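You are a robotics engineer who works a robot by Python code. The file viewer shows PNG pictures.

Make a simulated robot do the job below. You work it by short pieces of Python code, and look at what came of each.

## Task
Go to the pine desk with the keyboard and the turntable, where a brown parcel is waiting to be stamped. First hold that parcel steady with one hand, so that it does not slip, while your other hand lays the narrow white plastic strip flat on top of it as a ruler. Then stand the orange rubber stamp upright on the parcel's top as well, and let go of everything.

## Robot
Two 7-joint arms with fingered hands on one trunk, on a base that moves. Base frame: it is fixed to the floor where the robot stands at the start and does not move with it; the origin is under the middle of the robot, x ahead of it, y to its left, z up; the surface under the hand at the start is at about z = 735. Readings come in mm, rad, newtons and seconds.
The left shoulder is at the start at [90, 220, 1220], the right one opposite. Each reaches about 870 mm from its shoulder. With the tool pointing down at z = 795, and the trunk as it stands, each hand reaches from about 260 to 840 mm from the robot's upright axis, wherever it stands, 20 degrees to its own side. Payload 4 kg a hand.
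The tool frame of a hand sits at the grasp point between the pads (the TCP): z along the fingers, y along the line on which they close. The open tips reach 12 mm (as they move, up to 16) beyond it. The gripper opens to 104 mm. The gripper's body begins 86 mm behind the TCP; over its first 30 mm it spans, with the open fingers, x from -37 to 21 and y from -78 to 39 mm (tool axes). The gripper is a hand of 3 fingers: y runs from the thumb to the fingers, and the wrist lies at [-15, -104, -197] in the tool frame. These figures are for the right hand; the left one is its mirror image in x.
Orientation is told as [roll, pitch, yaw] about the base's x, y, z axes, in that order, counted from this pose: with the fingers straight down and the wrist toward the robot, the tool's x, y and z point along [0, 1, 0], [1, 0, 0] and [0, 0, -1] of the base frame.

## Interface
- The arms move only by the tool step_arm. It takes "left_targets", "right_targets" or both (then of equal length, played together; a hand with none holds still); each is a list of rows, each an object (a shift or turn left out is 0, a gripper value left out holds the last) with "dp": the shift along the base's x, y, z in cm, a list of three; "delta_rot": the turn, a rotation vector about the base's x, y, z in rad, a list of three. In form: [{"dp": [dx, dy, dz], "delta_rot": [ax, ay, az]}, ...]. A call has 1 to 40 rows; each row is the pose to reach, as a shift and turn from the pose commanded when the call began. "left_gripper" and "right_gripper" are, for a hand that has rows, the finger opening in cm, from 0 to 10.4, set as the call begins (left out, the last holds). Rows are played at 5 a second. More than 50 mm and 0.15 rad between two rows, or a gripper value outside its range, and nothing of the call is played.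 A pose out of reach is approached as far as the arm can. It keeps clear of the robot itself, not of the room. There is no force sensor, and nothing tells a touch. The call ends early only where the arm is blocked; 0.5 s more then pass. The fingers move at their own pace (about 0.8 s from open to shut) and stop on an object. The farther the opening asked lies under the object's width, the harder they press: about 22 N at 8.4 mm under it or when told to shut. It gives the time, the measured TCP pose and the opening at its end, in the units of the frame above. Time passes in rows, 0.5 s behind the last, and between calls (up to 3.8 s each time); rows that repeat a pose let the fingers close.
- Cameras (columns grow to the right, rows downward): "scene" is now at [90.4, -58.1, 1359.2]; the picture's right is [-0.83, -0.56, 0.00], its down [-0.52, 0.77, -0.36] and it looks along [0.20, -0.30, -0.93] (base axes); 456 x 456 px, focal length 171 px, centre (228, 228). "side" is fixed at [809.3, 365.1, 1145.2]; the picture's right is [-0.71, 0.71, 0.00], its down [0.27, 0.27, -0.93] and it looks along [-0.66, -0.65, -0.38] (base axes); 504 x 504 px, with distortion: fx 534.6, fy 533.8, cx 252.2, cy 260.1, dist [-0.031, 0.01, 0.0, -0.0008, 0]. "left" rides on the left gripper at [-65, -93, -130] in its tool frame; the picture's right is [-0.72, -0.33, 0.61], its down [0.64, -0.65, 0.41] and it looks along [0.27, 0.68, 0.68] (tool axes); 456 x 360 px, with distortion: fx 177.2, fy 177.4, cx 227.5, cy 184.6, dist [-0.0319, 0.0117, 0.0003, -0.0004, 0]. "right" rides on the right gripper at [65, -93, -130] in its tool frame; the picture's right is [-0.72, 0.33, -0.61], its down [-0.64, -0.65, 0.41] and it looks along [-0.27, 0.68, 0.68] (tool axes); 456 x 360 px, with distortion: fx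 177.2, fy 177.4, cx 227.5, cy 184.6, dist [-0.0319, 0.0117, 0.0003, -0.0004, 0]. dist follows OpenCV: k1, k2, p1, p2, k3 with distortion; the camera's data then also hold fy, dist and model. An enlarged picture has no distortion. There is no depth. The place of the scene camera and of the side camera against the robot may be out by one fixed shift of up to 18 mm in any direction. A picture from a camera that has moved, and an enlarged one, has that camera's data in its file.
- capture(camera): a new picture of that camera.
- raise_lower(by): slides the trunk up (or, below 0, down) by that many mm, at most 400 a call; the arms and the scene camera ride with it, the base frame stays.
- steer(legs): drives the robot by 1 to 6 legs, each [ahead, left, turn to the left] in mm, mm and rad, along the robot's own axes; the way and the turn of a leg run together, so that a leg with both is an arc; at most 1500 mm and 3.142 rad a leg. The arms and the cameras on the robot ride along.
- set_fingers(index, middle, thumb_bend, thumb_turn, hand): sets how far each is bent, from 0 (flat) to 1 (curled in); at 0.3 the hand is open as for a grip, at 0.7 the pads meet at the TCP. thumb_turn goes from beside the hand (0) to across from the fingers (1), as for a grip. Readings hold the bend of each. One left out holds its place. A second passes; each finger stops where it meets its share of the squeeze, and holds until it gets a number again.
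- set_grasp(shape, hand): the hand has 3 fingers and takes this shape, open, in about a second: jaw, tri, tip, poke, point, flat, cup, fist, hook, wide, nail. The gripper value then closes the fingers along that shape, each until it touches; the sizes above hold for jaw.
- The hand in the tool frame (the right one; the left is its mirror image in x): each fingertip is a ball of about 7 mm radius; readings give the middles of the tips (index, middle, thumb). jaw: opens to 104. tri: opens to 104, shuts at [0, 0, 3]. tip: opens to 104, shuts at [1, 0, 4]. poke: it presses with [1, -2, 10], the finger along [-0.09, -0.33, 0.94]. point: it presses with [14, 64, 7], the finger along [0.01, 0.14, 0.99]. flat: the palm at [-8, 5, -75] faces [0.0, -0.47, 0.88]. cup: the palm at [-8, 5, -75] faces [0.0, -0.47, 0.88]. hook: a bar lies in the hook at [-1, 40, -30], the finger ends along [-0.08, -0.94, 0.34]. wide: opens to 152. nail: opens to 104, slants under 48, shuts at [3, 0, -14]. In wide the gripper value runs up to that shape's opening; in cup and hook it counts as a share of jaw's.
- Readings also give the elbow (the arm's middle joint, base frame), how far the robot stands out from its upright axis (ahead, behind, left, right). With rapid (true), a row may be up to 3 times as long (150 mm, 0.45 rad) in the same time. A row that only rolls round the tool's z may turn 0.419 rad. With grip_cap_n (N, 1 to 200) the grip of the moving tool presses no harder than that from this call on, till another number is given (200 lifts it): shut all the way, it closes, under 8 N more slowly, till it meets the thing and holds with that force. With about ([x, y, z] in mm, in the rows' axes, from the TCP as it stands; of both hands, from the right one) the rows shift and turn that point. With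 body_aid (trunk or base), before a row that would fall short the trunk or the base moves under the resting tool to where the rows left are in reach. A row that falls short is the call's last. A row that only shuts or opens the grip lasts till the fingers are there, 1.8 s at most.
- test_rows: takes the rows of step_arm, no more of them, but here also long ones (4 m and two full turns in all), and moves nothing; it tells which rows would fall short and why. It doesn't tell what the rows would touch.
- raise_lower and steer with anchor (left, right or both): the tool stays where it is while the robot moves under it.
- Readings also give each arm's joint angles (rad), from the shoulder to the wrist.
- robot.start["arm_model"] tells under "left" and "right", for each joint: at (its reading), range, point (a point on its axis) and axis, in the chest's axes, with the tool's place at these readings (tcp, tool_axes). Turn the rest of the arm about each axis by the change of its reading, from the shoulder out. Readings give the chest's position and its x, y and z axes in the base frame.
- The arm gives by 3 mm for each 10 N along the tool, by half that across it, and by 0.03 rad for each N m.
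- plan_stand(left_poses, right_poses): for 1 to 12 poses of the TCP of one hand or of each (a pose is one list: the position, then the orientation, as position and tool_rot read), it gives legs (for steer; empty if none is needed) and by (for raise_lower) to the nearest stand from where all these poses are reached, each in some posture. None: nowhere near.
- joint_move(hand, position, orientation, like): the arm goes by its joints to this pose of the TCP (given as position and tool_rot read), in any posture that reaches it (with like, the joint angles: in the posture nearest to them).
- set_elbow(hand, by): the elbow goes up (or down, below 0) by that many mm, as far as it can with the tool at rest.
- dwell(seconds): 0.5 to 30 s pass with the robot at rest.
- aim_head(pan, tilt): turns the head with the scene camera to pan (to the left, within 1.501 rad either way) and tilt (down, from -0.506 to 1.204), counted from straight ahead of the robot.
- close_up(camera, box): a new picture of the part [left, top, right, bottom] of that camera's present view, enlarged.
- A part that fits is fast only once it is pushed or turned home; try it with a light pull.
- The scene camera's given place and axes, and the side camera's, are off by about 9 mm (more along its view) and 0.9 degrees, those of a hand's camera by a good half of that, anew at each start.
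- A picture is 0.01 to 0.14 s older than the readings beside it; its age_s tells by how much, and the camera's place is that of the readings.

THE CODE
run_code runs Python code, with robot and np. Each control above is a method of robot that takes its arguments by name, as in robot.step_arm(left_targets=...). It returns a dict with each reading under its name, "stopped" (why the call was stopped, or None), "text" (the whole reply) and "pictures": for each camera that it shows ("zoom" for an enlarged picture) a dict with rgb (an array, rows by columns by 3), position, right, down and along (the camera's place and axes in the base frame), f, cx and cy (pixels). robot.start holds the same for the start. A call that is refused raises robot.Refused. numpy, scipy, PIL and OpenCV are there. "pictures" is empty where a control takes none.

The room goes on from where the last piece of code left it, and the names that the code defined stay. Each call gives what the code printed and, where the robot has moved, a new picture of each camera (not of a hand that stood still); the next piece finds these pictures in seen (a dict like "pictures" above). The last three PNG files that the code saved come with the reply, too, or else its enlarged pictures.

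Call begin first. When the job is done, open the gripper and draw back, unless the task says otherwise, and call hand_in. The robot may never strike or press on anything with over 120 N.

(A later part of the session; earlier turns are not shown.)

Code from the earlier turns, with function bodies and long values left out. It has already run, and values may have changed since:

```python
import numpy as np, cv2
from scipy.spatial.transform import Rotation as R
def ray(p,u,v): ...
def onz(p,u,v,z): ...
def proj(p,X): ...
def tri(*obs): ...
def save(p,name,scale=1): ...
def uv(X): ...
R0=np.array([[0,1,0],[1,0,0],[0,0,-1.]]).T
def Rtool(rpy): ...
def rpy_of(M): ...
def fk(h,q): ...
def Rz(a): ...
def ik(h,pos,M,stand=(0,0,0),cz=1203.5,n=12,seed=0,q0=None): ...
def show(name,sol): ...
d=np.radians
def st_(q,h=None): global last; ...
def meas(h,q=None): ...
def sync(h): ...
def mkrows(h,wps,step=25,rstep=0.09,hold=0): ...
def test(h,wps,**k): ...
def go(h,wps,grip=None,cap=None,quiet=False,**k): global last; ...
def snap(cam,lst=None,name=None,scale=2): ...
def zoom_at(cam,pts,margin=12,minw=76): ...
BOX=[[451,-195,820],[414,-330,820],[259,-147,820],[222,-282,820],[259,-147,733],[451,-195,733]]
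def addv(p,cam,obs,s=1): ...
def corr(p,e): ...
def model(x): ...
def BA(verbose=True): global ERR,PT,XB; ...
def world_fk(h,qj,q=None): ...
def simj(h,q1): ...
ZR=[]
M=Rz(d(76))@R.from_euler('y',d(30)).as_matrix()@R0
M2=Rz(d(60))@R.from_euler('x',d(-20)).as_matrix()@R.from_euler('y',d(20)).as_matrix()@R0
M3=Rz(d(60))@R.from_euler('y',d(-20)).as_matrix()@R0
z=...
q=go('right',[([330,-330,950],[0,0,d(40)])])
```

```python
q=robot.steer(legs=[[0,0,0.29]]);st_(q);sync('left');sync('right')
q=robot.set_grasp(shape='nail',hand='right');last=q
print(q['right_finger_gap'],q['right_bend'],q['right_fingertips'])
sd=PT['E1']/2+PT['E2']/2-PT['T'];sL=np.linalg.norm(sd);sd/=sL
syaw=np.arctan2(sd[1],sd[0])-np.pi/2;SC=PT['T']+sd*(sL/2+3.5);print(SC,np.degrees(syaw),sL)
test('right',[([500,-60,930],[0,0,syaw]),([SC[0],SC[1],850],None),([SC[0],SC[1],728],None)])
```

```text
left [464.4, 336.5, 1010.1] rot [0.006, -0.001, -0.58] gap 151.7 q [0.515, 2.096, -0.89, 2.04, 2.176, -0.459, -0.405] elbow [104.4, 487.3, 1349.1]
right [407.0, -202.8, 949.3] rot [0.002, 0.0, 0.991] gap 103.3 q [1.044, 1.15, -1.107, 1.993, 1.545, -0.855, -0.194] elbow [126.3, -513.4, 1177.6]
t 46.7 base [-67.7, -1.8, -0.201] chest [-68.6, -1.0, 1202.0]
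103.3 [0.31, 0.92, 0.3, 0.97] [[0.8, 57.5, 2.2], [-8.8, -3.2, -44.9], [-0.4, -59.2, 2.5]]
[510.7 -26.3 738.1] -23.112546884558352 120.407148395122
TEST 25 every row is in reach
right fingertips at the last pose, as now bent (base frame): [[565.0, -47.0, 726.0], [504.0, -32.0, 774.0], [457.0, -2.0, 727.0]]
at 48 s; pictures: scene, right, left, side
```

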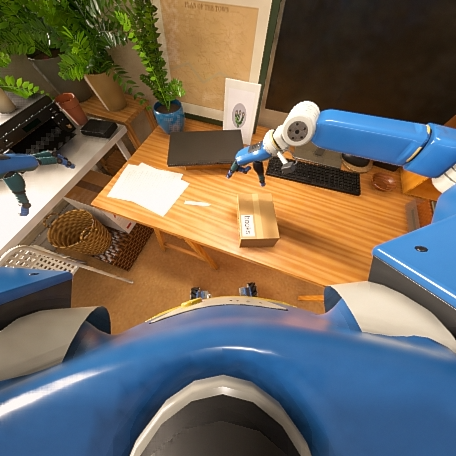

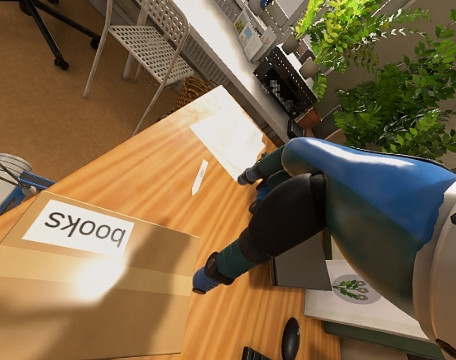

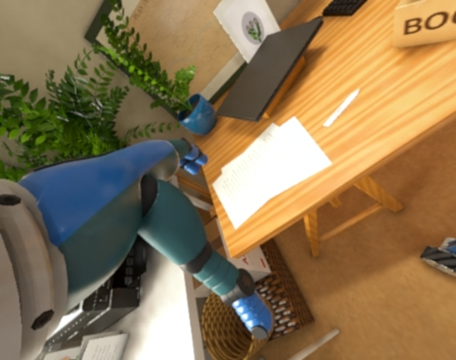

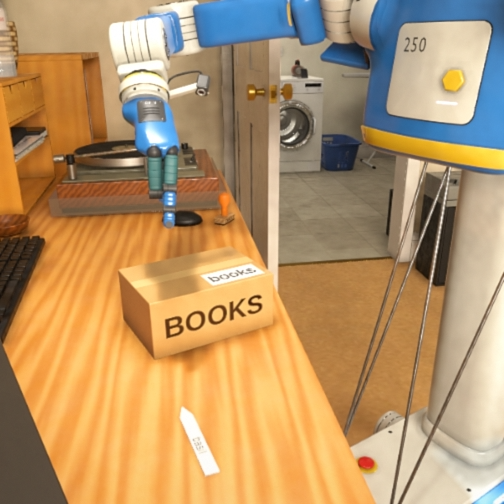

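```python
q=go('right',[([500,-60,930],[0,0,syaw]),([SC[0],SC[1],810],None)],grip=2.6,hold=2)
print(q['right_finger_gap'],q['right_bend'],q['right_fingertips'])
STRIP=[PT['T'],PT['E1'],PT['E2']]
z=zoom_at('right',STRIP+[[SC[0],SC[1],820]],margin=30);ZR.append(z);save(z,'v0.png',2)
z2=zoom_at('side',STRIP+[[SC[0],SC[1],860]],margin=30);save(z2,'v1.png',2)
```

```text
right [511.3, -26.2, 809.1] rot [-0.006, 0.003, -0.408] gap 25.5 q [1.096, 0.206, -1.316, 1.365, 0.454, -1.464, 1.634] elbow [254.6, -276.7, 1060.0] t 53.4
25.5 [0.71, 0.93, 0.5, 1.0] [[2.6, 19.7, -13.5], [-9.5, -4.4, -47.3], [2.3, -20.9, -15.6]]
at 53 s; pictures: scene, right, side, v0.png, v1.png
```

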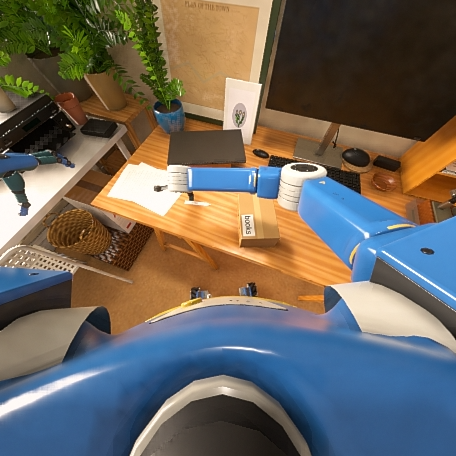

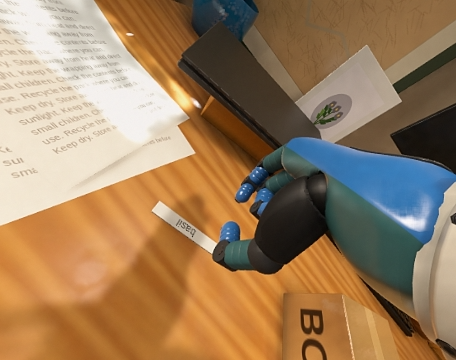

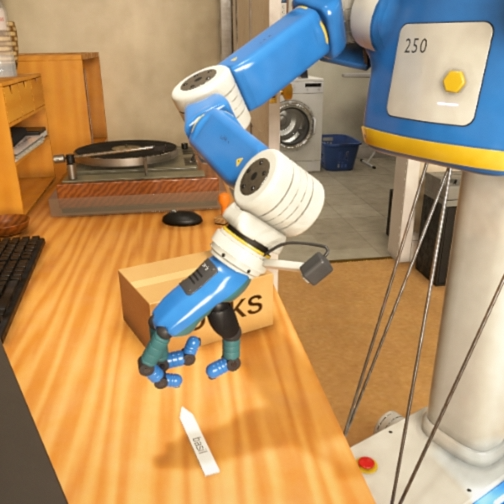

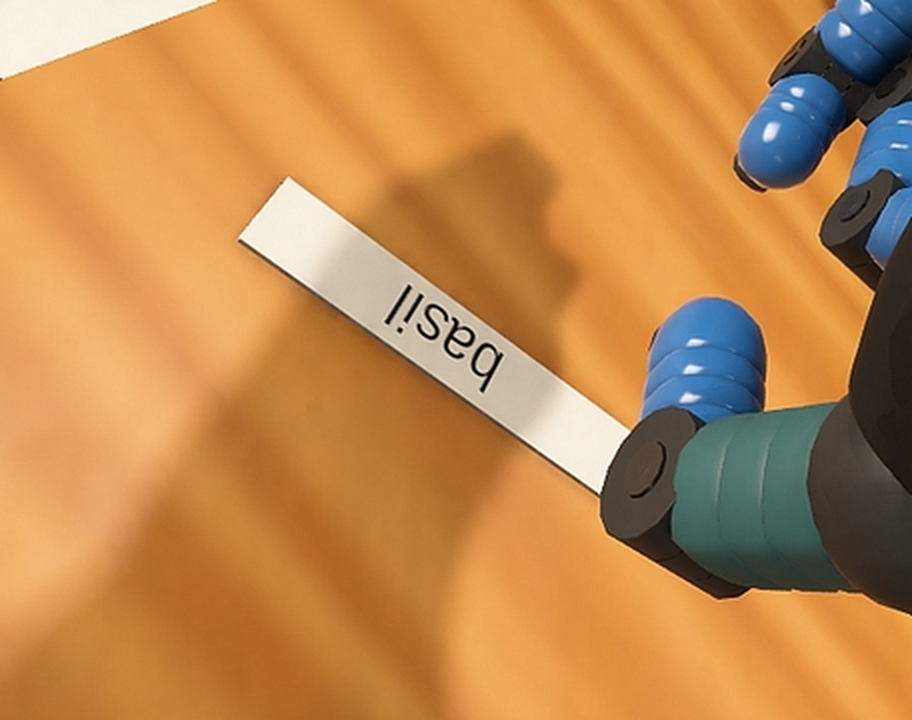

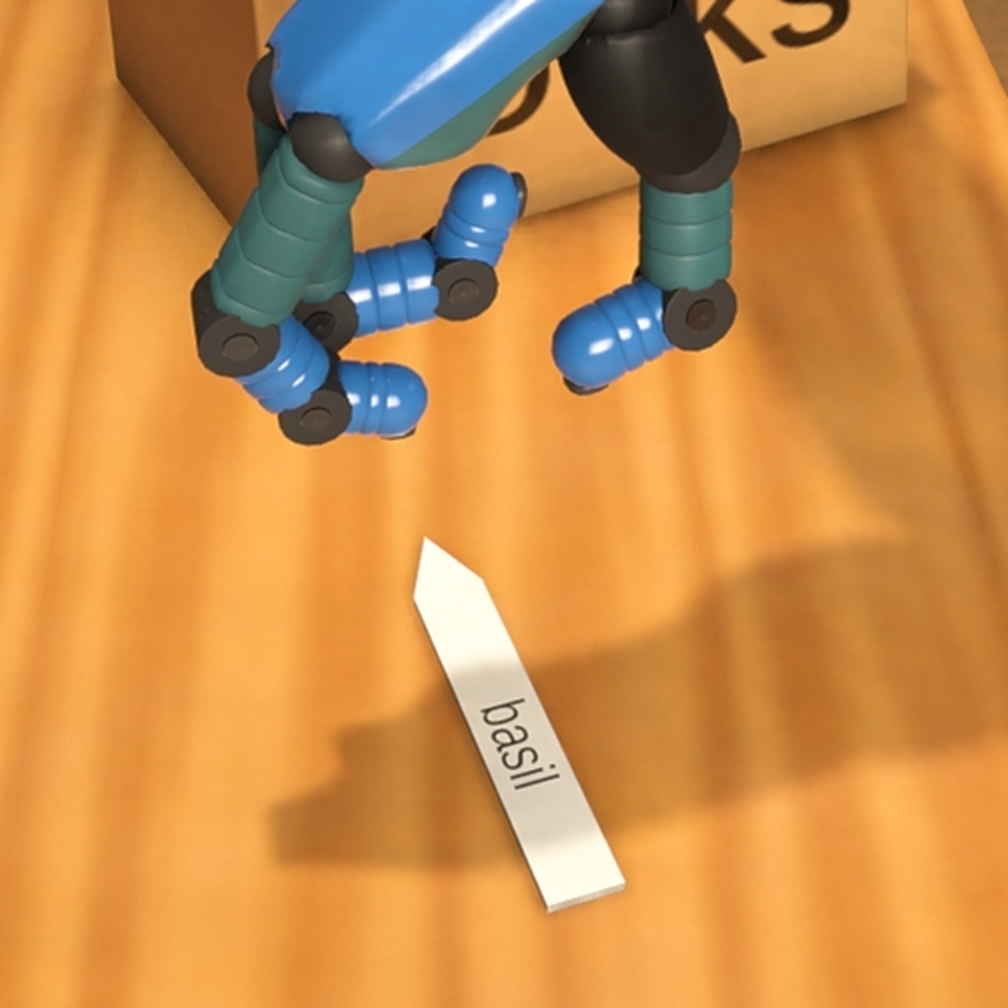

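```python
def C(p,cam): return corr(p,ERR[cam])
def tips(h,q=None):
    q=q or last;p,M=meas(h,q);return np.array([p+M@np.array(t) for t in q[h+'_fingertips']])
pc=C(ZR[-1],'right')
e1=onz(pc,288/2,177/2,738);e2=onz(pc,238/2,240/2,738);e3=onz(pc,630/2,430/2,738);e4=onz(pc,600/2,492/2,738)
print(e1,e2,e3,e4,np.linalg.norm(e1-e2))
mid1=(e1+e2)/2;dd=(e1-e3)/np.linalg.norm(e1-e3)+(e2-e4)/np.linalg.norm(e2-e4);dd/=np.linalg.norm(dd)
print('dir',np.degrees(np.arctan2(dd[1],dd[0])),'COM',mid1-dd*(sL/2-3.5))
T=tips('right');print(T)
print('tips in hand cam x2',[2*proj(pc,t) for t in T])
ps=C(z2,'side');print('tips in side x2',[2*proj(ps,t) for t in T],[2*proj(ps,t) for t in STRIP])
print('thickness',[onz(pc,238/2,240/2,738),tri((pc,238/2,240/2),(ps,625/2,883/2)),tri((pc,288/2,177/2),(ps,548/2,906/2))])
```

```text
[538.9  22.  738. ] [523.7  28.3 738. ] [502.6 -63.4 738. ] [488.6 -56.3 738. ] 16.430648299492162
dir 67.23399204064476 COM [509.3 -27.1 738. ]
[[530.5 -31.6 822.5]
 [503.7 -33.  856.5]
 [493.1 -15.7 824.7]]
tips in hand cam x2 [array([773.3, 139.8]), array([958.1, 227.3]), array([707.4, 336.3])]
tips in side x2 [array([389.1, 404.7]), array([481.6, 202.5]), array([584.4, 349.9])] [array([425.3, 535.2]), array([548.2, 906. ]), array([624.7, 884.2])]
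thickness [array([523.7,  28.3, 738. ]), (array([524.4,  27.8, 736.5]), [0.2, 0.2]), (array([539.3,  21.8, 737. ]), [0.0, 0.0])]
at 53 s; pictures: none, as the robot has not moved
```

```python
syaw=d(-22.9);Ms=Rtool([0,0,syaw]);COM=np.array([509.8,-26.8,737])
G=COM-Ms@np.array([2.45,-0.6,0]);print(G)
q=go('right',[([G[0],G[1],760],Ms,15),([G[0],G[1],735],None,6)],hold=2)
print(q['right_fingertips'],tips('right'))
def look(h='right',pts=None,mr=25,ms=25,sc=2):
    T=tips(h);pts=list(T[[0,2]])+list(pts if pts is not None else [])
    z=zoom_at(h,pts,margin=mr);save(z,'v0.png',sc)
    z2=zoom_at('side',pts,margin=ms,minw=84);save(z2,'v1.png',sc)
    return z,z2
z,z2=look(pts=[COM])
```

```text
[509.4 -29.3 737. ]
right [510.1, -28.9, 735.8] rot [-0.006, 0.003, -0.408] gap 25.5 q [1.012, 0.134, -1.388, 1.18, 0.374, -1.309, 1.66] elbow [240.0, -258.7, 1035.3] t 55.7
[[2.6, 19.7, -13.5], [-9.5, -4.4, -47.3], [2.3, -20.9, -15.6]] [[529.3 -34.3 749.2]
 [502.5 -35.7 783.2]
 [491.9 -18.4 751.4]]
at 56 s; pictures: scene, right, side, v0.png, v1.png
```

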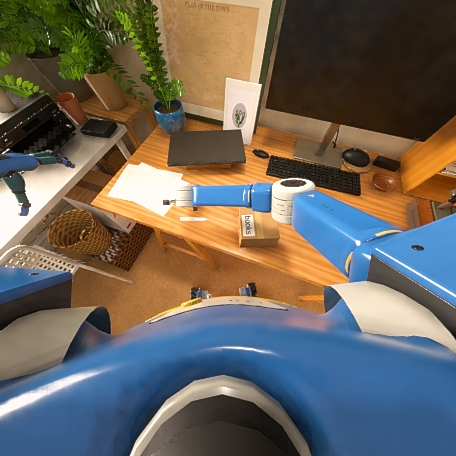

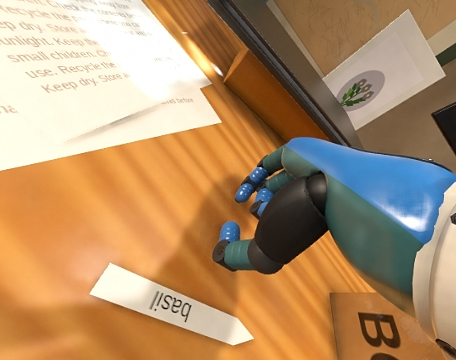

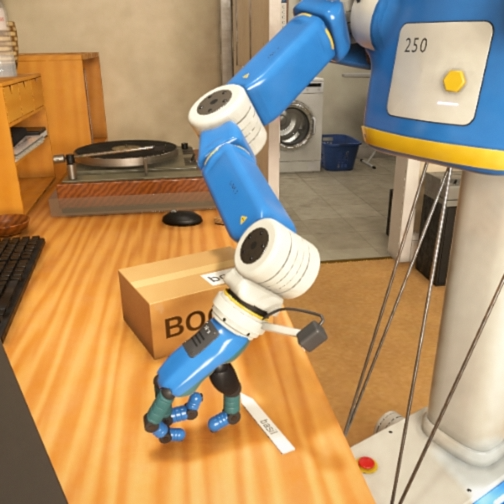

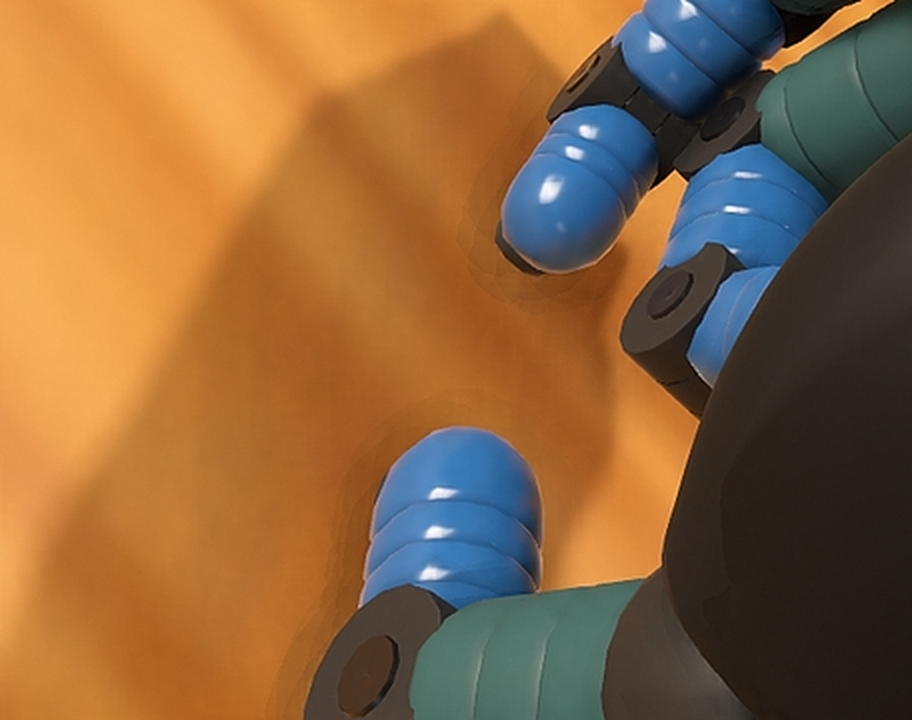

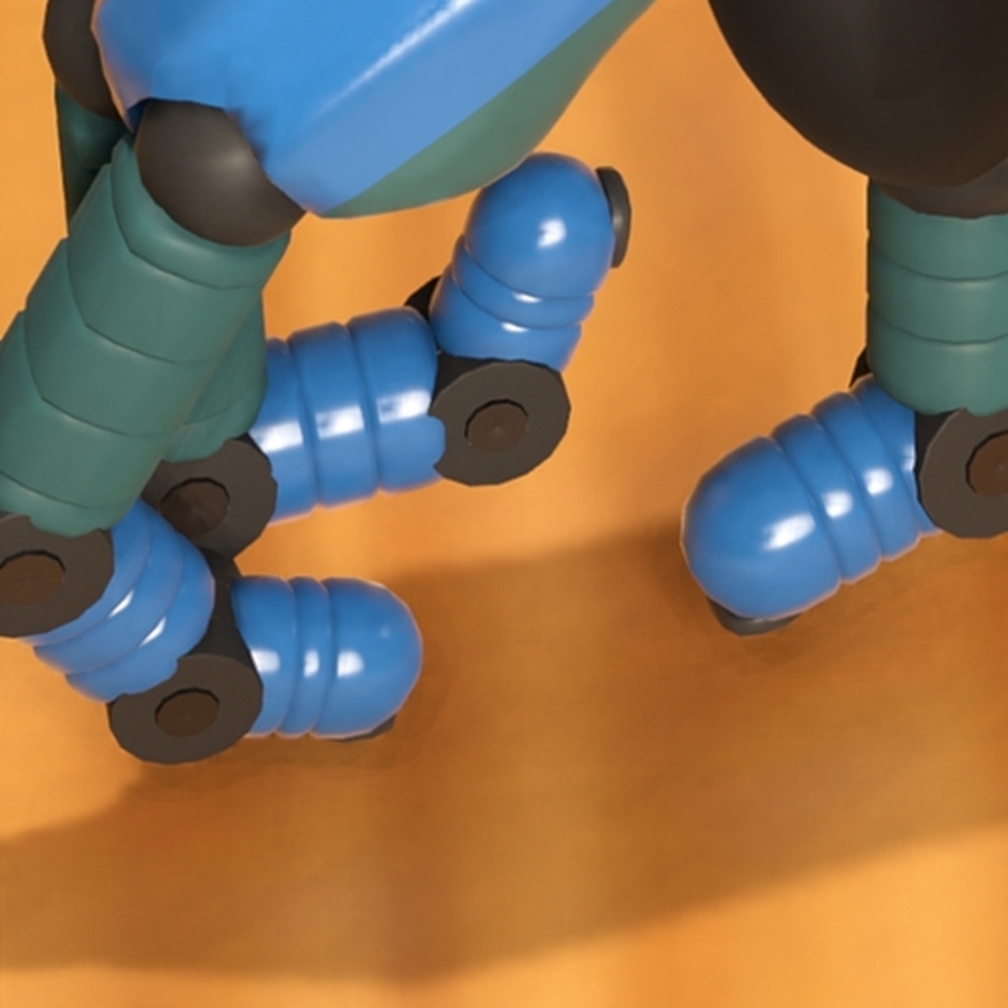

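```python
pr=C(seen['right'],'right');psd=C(seen['side'],'side')
NS=[onz(pr,254,339,737),onz(pr,110,263,737),onz(pr,89,294,737)];print(NS)
print([onz(psd,*u,737) for u in [(243,395),(283,454),(295,449)]])
q=go('right',[([G[0],G[1],790],None,12)],hold=1)
z=zoom_at('right',NS,margin=20);ZR.append(z);save(z,'v0.png',2)
z2=zoom_at('side',NS,margin=20);save(z2,'v1.png',2)
```

```text
[array([414.2, -53.3, 737. ]), array([458.2,  58. , 737. ]), array([443.1,  62.8, 737. ])]
[array([416.9, -48.2, 737. ]), array([460. ,  58.3, 737. ]), array([445. ,  62.5, 737. ])]
right [509.2, -27.1, 790.9] rot [-0.006, 0.003, -0.408] gap 25.5 q [1.07, 0.197, -1.337, 1.332, 0.429, -1.426, 1.642] elbow [251.5, -278.1, 1056.8] t 57.3
at 57 s; pictures: scene, right, side, v0.png, v1.png
```

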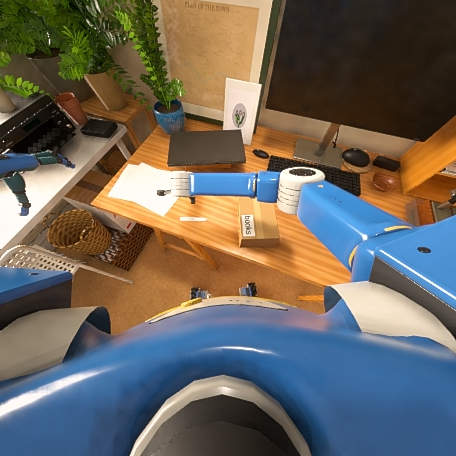

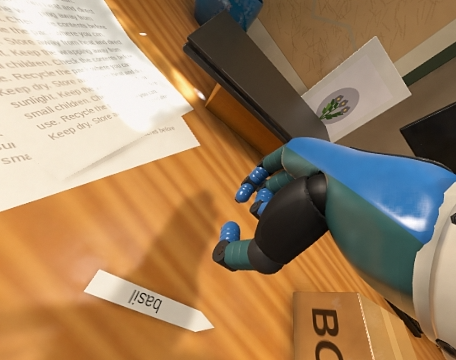

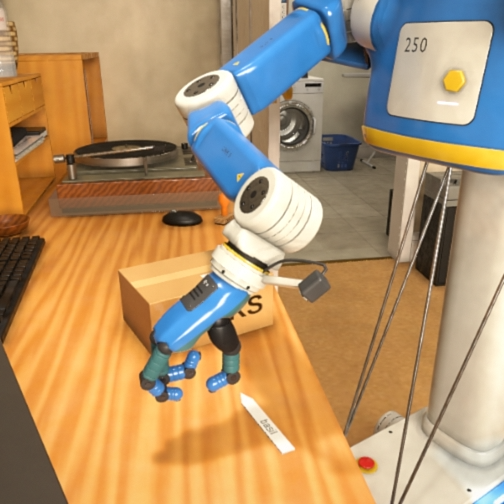

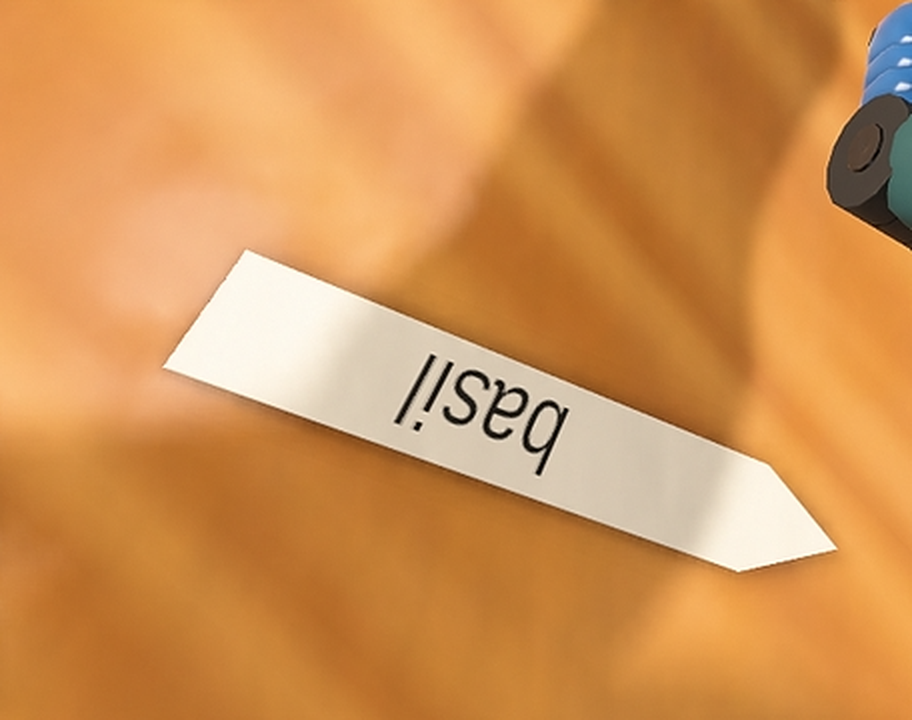

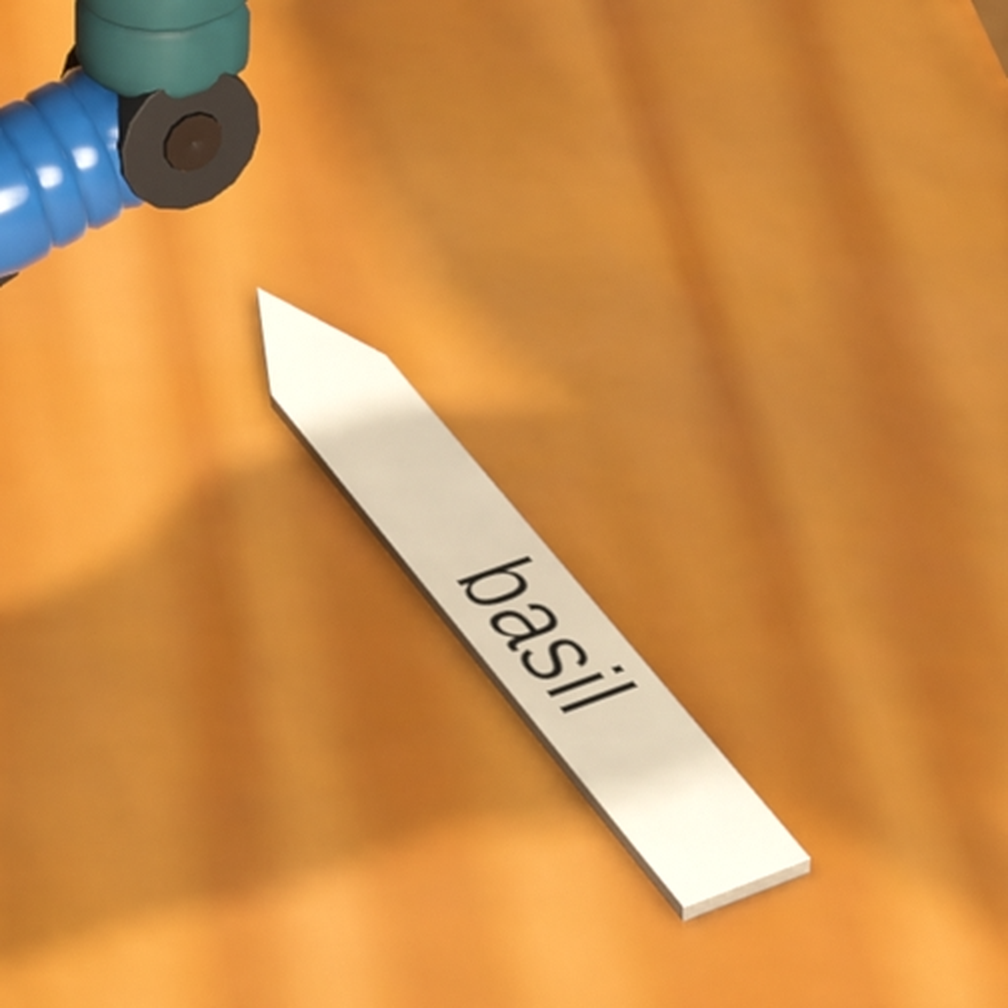

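```python
pc=C(z,'right');ps=C(z2,'side')
obs=dict(T=((838,549),(257,287)),E1=((245,249),(683,906)),E2=((163,367),(810,860)),S1=((768,463),(271,393)),S2=((738,572),(386,355)))
N={}
for k,(a_,b_) in obs.items():
    X,e=tri((pc,a_[0]/2,a_[1]/2),(ps,b_[0]/2,b_[1]/2));N[k]=X;print(k,X,e,onz(pc,a_[0]/2,a_[1]/2,737))
print('thick',tri((pc,163/2,367/2),(ps,810/2,860/2))[0][2]-0, (onz(ps,810/2,860/2,737)-onz(ps,810/2,873/2,735)))
em=(N['E1']+N['E2'])/2;sm=(N['S1']+N['S2'])/2;sd=em-sm;sd[2]=0;sd/=np.linalg.norm(sd)
COM=em-sd*(sL/2-3.7);syaw=np.arctan2(sd[1],sd[0])-np.pi/2;print(COM,np.degrees(syaw),'u,v',uv(COM))
Ms=Rtool([0,0,syaw]);G=COM-Ms@np.array([2.45,-0.6,0])
test('right',[([G[0],G[1],790],Ms),([G[0],G[1],727],None)])
```

```text
T [416.5 -53.4 737.9] [0.4, 0.4] [416.2 -53.6 737. ]
E1 [460.2  57.6 737.9] [0.2, 0.2] [460.1  57.7 737. ]
E2 [445.   62.3 737.4] [0.1, 0.1] [444.9  62.3 737. ]
S1 [430.4 -36.4 738.4] [0.4, 0.4] [430.2 -36.7 737. ]
S2 [415.  -32.  738.1] [0.3, 0.3] [414.7 -32.2 737. ]
thick 737.379464604446 [0.2 0.1 2. ]
[435.5   6.1 737.6] -17.602769686882965 u,v [338.  274.7 737.6]
TEST 7 every row is in reach
right fingertips at the last pose, as now bent (base frame): [[456.0, 0.0, 741.0], [430.0, -3.0, 775.0], [417.0, 13.0, 743.0]]
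at 57 s; pictures: scene, side
```

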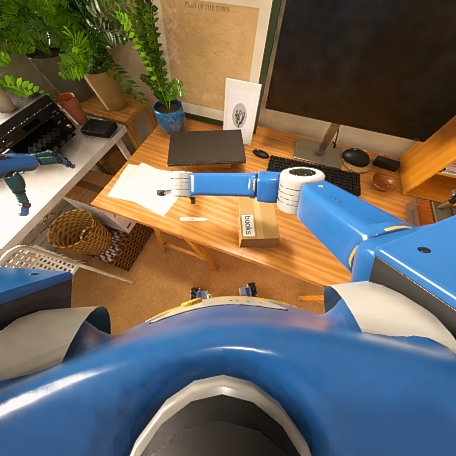

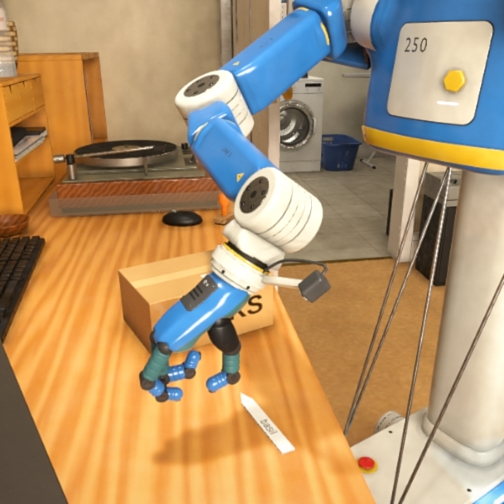

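```python
q=go('right',[([G[0],G[1],785],Ms,20)],hold=1)
q=go('right',[([G[0],G[1],755],Ms,12),([G[0],G[1],735],None,6)],hold=2)
print(q['right_fingertips'],tips('right'))
z,z2=look(pts=[COM])
```

```text
right [435.1, 4.0, 786.1] rot [-0.008, -0.001, -0.314] gap 25.5 q [1.011, 0.206, -1.408, 1.566, 0.361, -1.543, 1.717] elbow [238.3, -279.8, 1037.9] t 58.7
right [436.1, 4.5, 736.4] rot [-0.008, 0.001, -0.314] gap 25.5 q [0.96, 0.164, -1.468, 1.438, 0.309, -1.435, 1.742] elbow [228.5, -269.2, 1018.0] t 60.5
[[2.6, 19.7, -13.5], [-9.5, -4.4, -47.3], [2.3, -20.9, -15.6]] [[455.7   1.  749.9]
 [429.1  -2.8 783.8]
 [417.   13.3 752. ]]
at 61 s; pictures: scene, right, side, v0.png, v1.png
```

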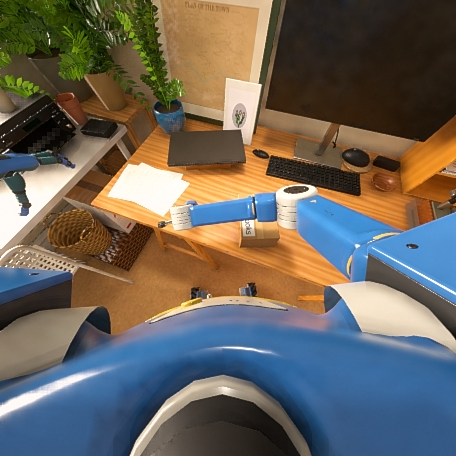

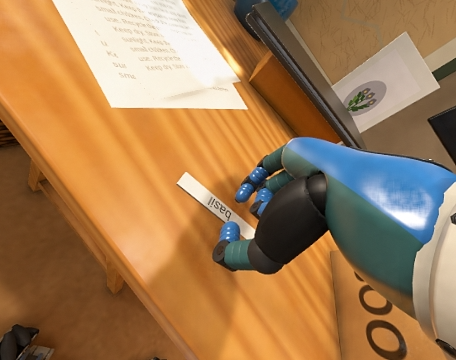

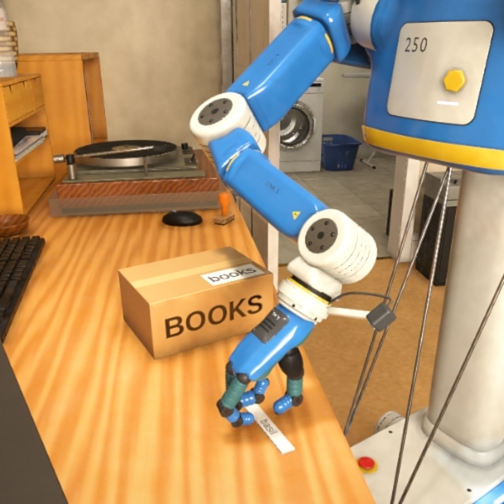

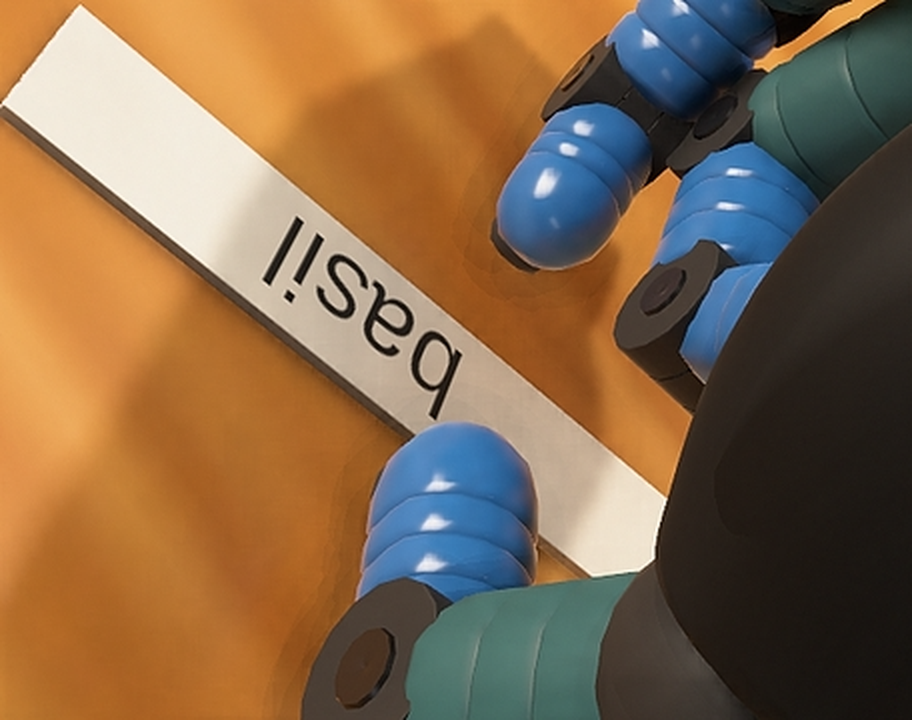

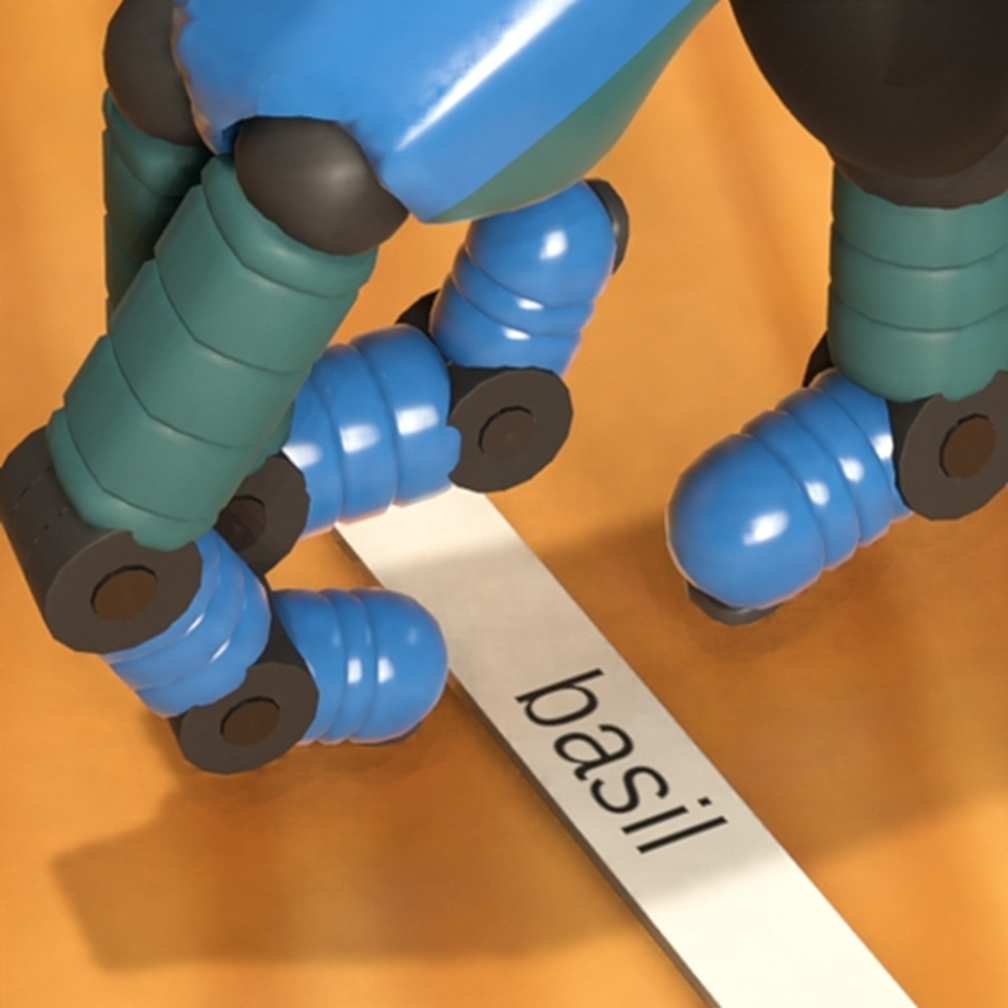

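```python
for zc in (731,729,727.5):
    q=go('right',[([G[0],G[1],zc],None,2)],hold=1)
    print(zc,q['right_fingertips'],q['right_bend'],tips('right')[[0,2],2])
z,z2=look(pts=[COM])
```

```text
right [436.2, 5.3, 732.1] rot [-0.007, 0.001, -0.316] gap 25.5 q [0.955, 0.162, -1.471, 1.428, 0.305, -1.428, 1.742] elbow [226.3, -268.7, 1020.6] t 61.2
731 [[2.6, 19.7, -13.5], [-9.5, -4.4, -47.3], [2.3, -20.9, -15.6]] [0.71, 0.93, 0.5, 1.0] [745.6 747.7]
right [436.2, 3.8, 730.2] rot [-0.007, 0.001, -0.316] gap 25.5 q [0.953, 0.161, -1.471, 1.422, 0.302, -1.424, 1.742] elbow [224.8, -270.4, 1018.7] t 61.7
729 [[2.6, 19.7, -13.5], [-9.5, -4.4, -47.3], [2.3, -20.9, -15.6]] [0.71, 0.93, 0.5, 1.0] [743.7 745.8]
right [435.4, 3.7, 728.7] rot [-0.007, -0.001, -0.316] gap 25.5 q [0.949, 0.159, -1.473, 1.419, 0.298, -1.421, 1.744] elbow [222.8, -270.1, 1017.8] t 62.2
727.5 [[2.6, 19.7, -13.5], [-9.5, -4.4, -47.3], [2.3, -20.9, -15.6]] [0.71, 0.93, 0.5, 1.0] [742.2 744.3]
at 62 s; pictures: scene, right, side, v0.png, v1.png
```

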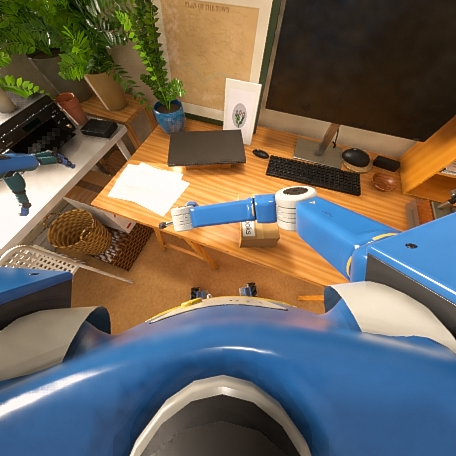

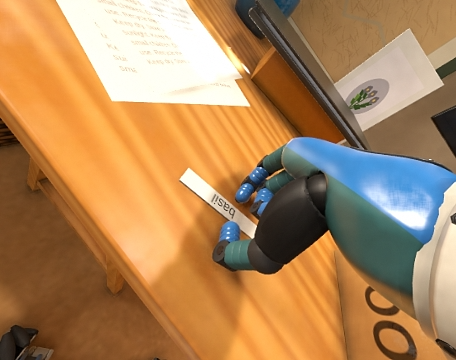

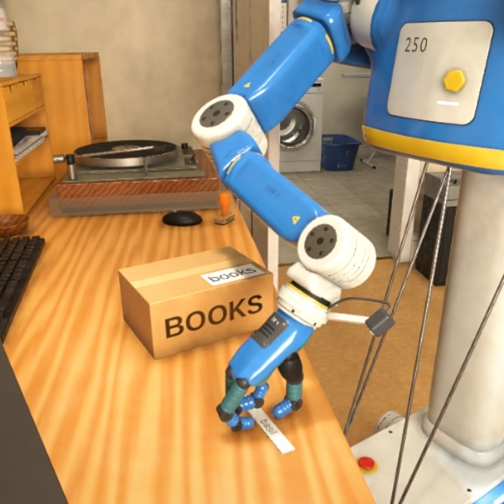

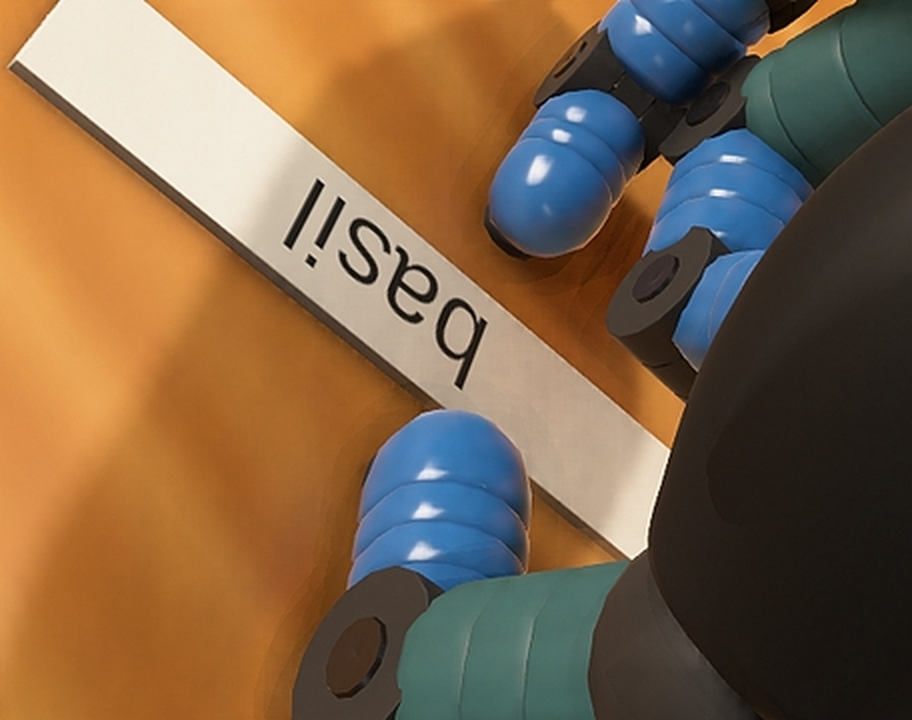

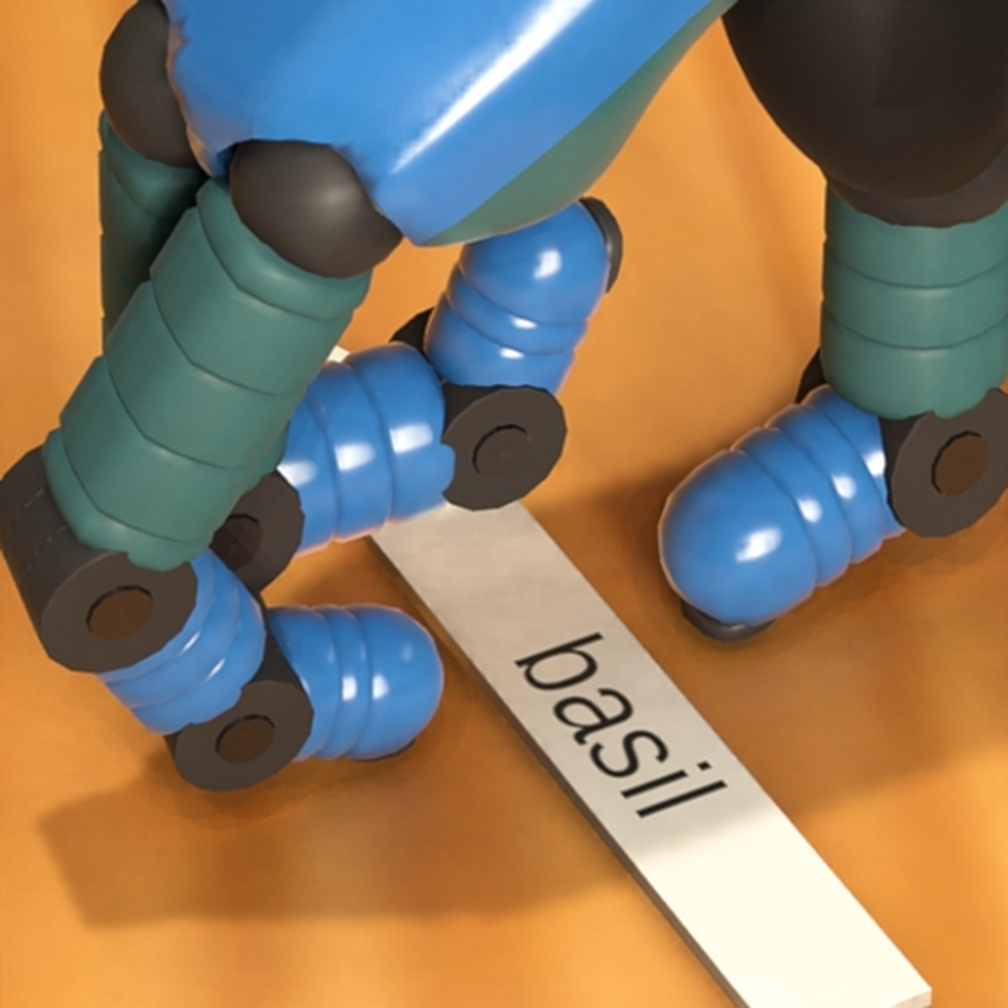

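```python
for zc in (726.3,725.1,723.9):
    q=go('right',[([G[0],G[1],zc],None,2)],hold=1)
    lag=q['right_position'][2]-zc-1.2
    print(zc,'lag',round(lag,1),q['right_fingertips'],q['right_bend'],tips('right')[[0,2],2])
    if lag>1.0: break
z,z2=look(pts=[COM])
```

```text
right [437.4, 4.8, 728.9] rot [-0.006, 0.0, -0.315] gap 25.3 q [0.949, 0.155, -1.473, 1.415, 0.297, -1.419, 1.744] elbow [223.6, -268.5, 1019.6] t 62.7
726.3 lag 1.4 [[2.0, 20.4, -14.8], [-9.5, -4.4, -47.3], [2.3, -20.9, -15.6]] [0.71, 0.93, 0.5, 1.0] [743.7 744.5]
at 63 s; pictures: scene, side, v0.png, v1.png
```

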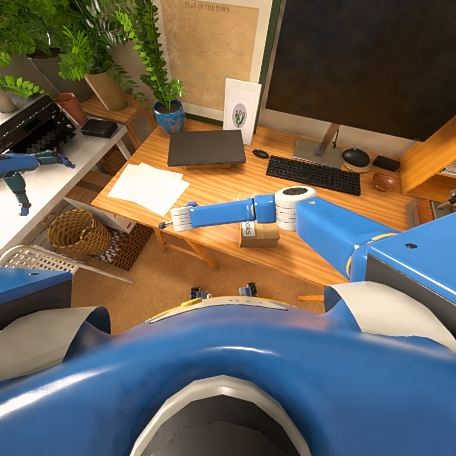

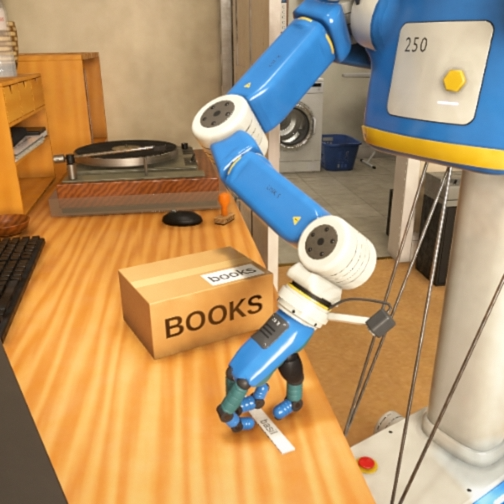

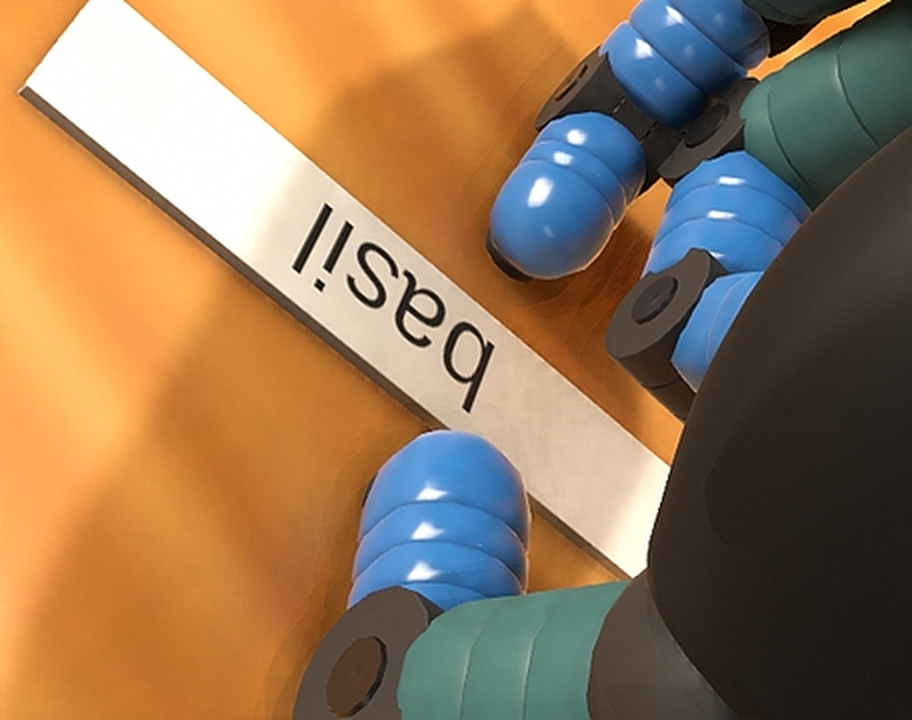

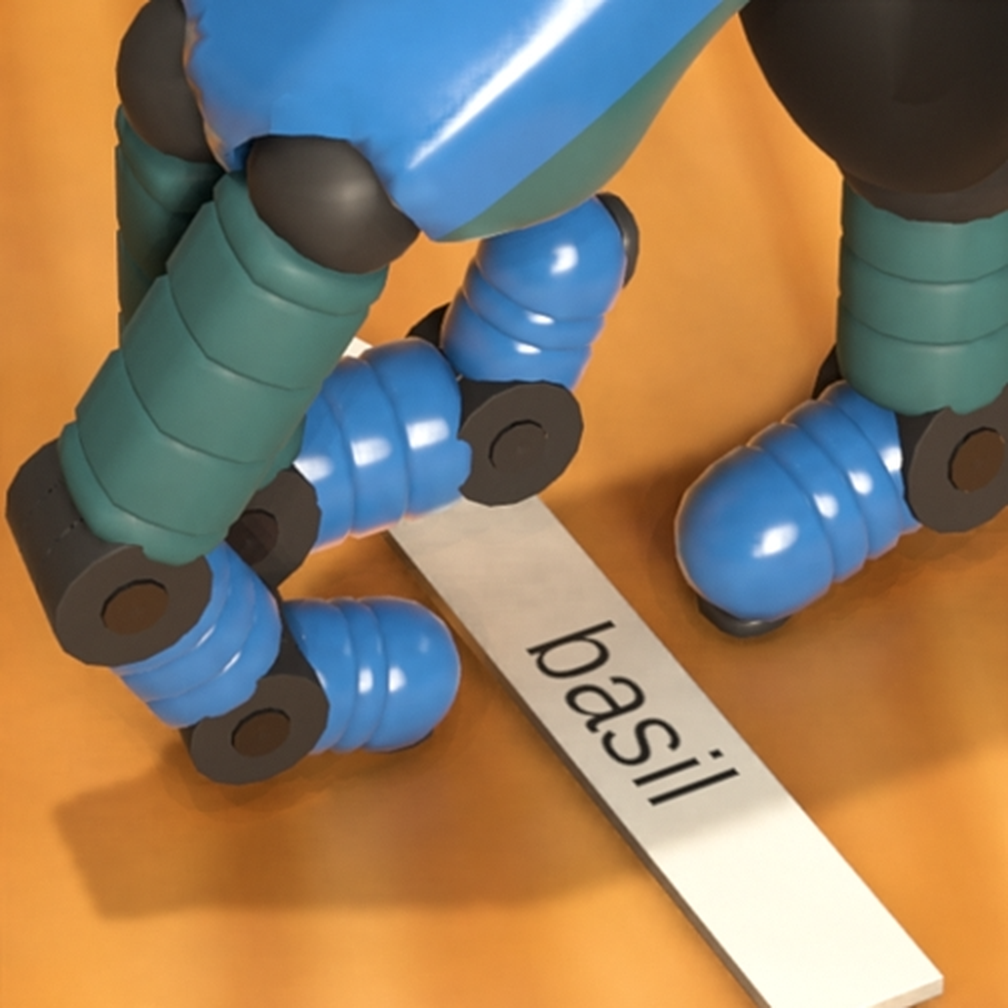

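```python
q=go('right',[([G[0],G[1],725.5],None,2)],hold=1);print(q['right_fingertips'],tips('right')[[0,2],2])
q=go('right',[([G[0],G[1],725.5],None,2)],grip=0,cap=5,hold=7);print(q['right_fingertips'],q['right_bend'],tips('right')[[0,2],2])
z,z2=look(pts=[COM])
```

```text
right [437.5, 4.9, 728.7] rot [-0.006, -0.002, -0.315] gap 25.4 q [0.949, 0.155, -1.475, 1.414, 0.297, -1.419, 1.744] elbow [223.6, -268.5, 1019.6] t 63.2
[[2.0, 20.4, -14.8], [-9.5, -4.4, -47.3], [2.3, -20.9, -15.6]] [743.5 744.2]
right [437.2, 4.7, 728.8] rot [-0.006, -0.002, -0.315] gap 10.3 q [0.949, 0.155, -1.475, 1.415, 0.295, -1.419, 1.745] elbow [223.6, -268.5, 1019.6] t 65.1
[[3.3, 11.7, -13.1], [-8.7, -4.3, -55.3], [3.7, -14.4, -15.7]] [0.74, 0.98, 0.5, 1.0] [741.9 744.4]
at 65 s; pictures: scene, right, side, v0.png, v1.png
```

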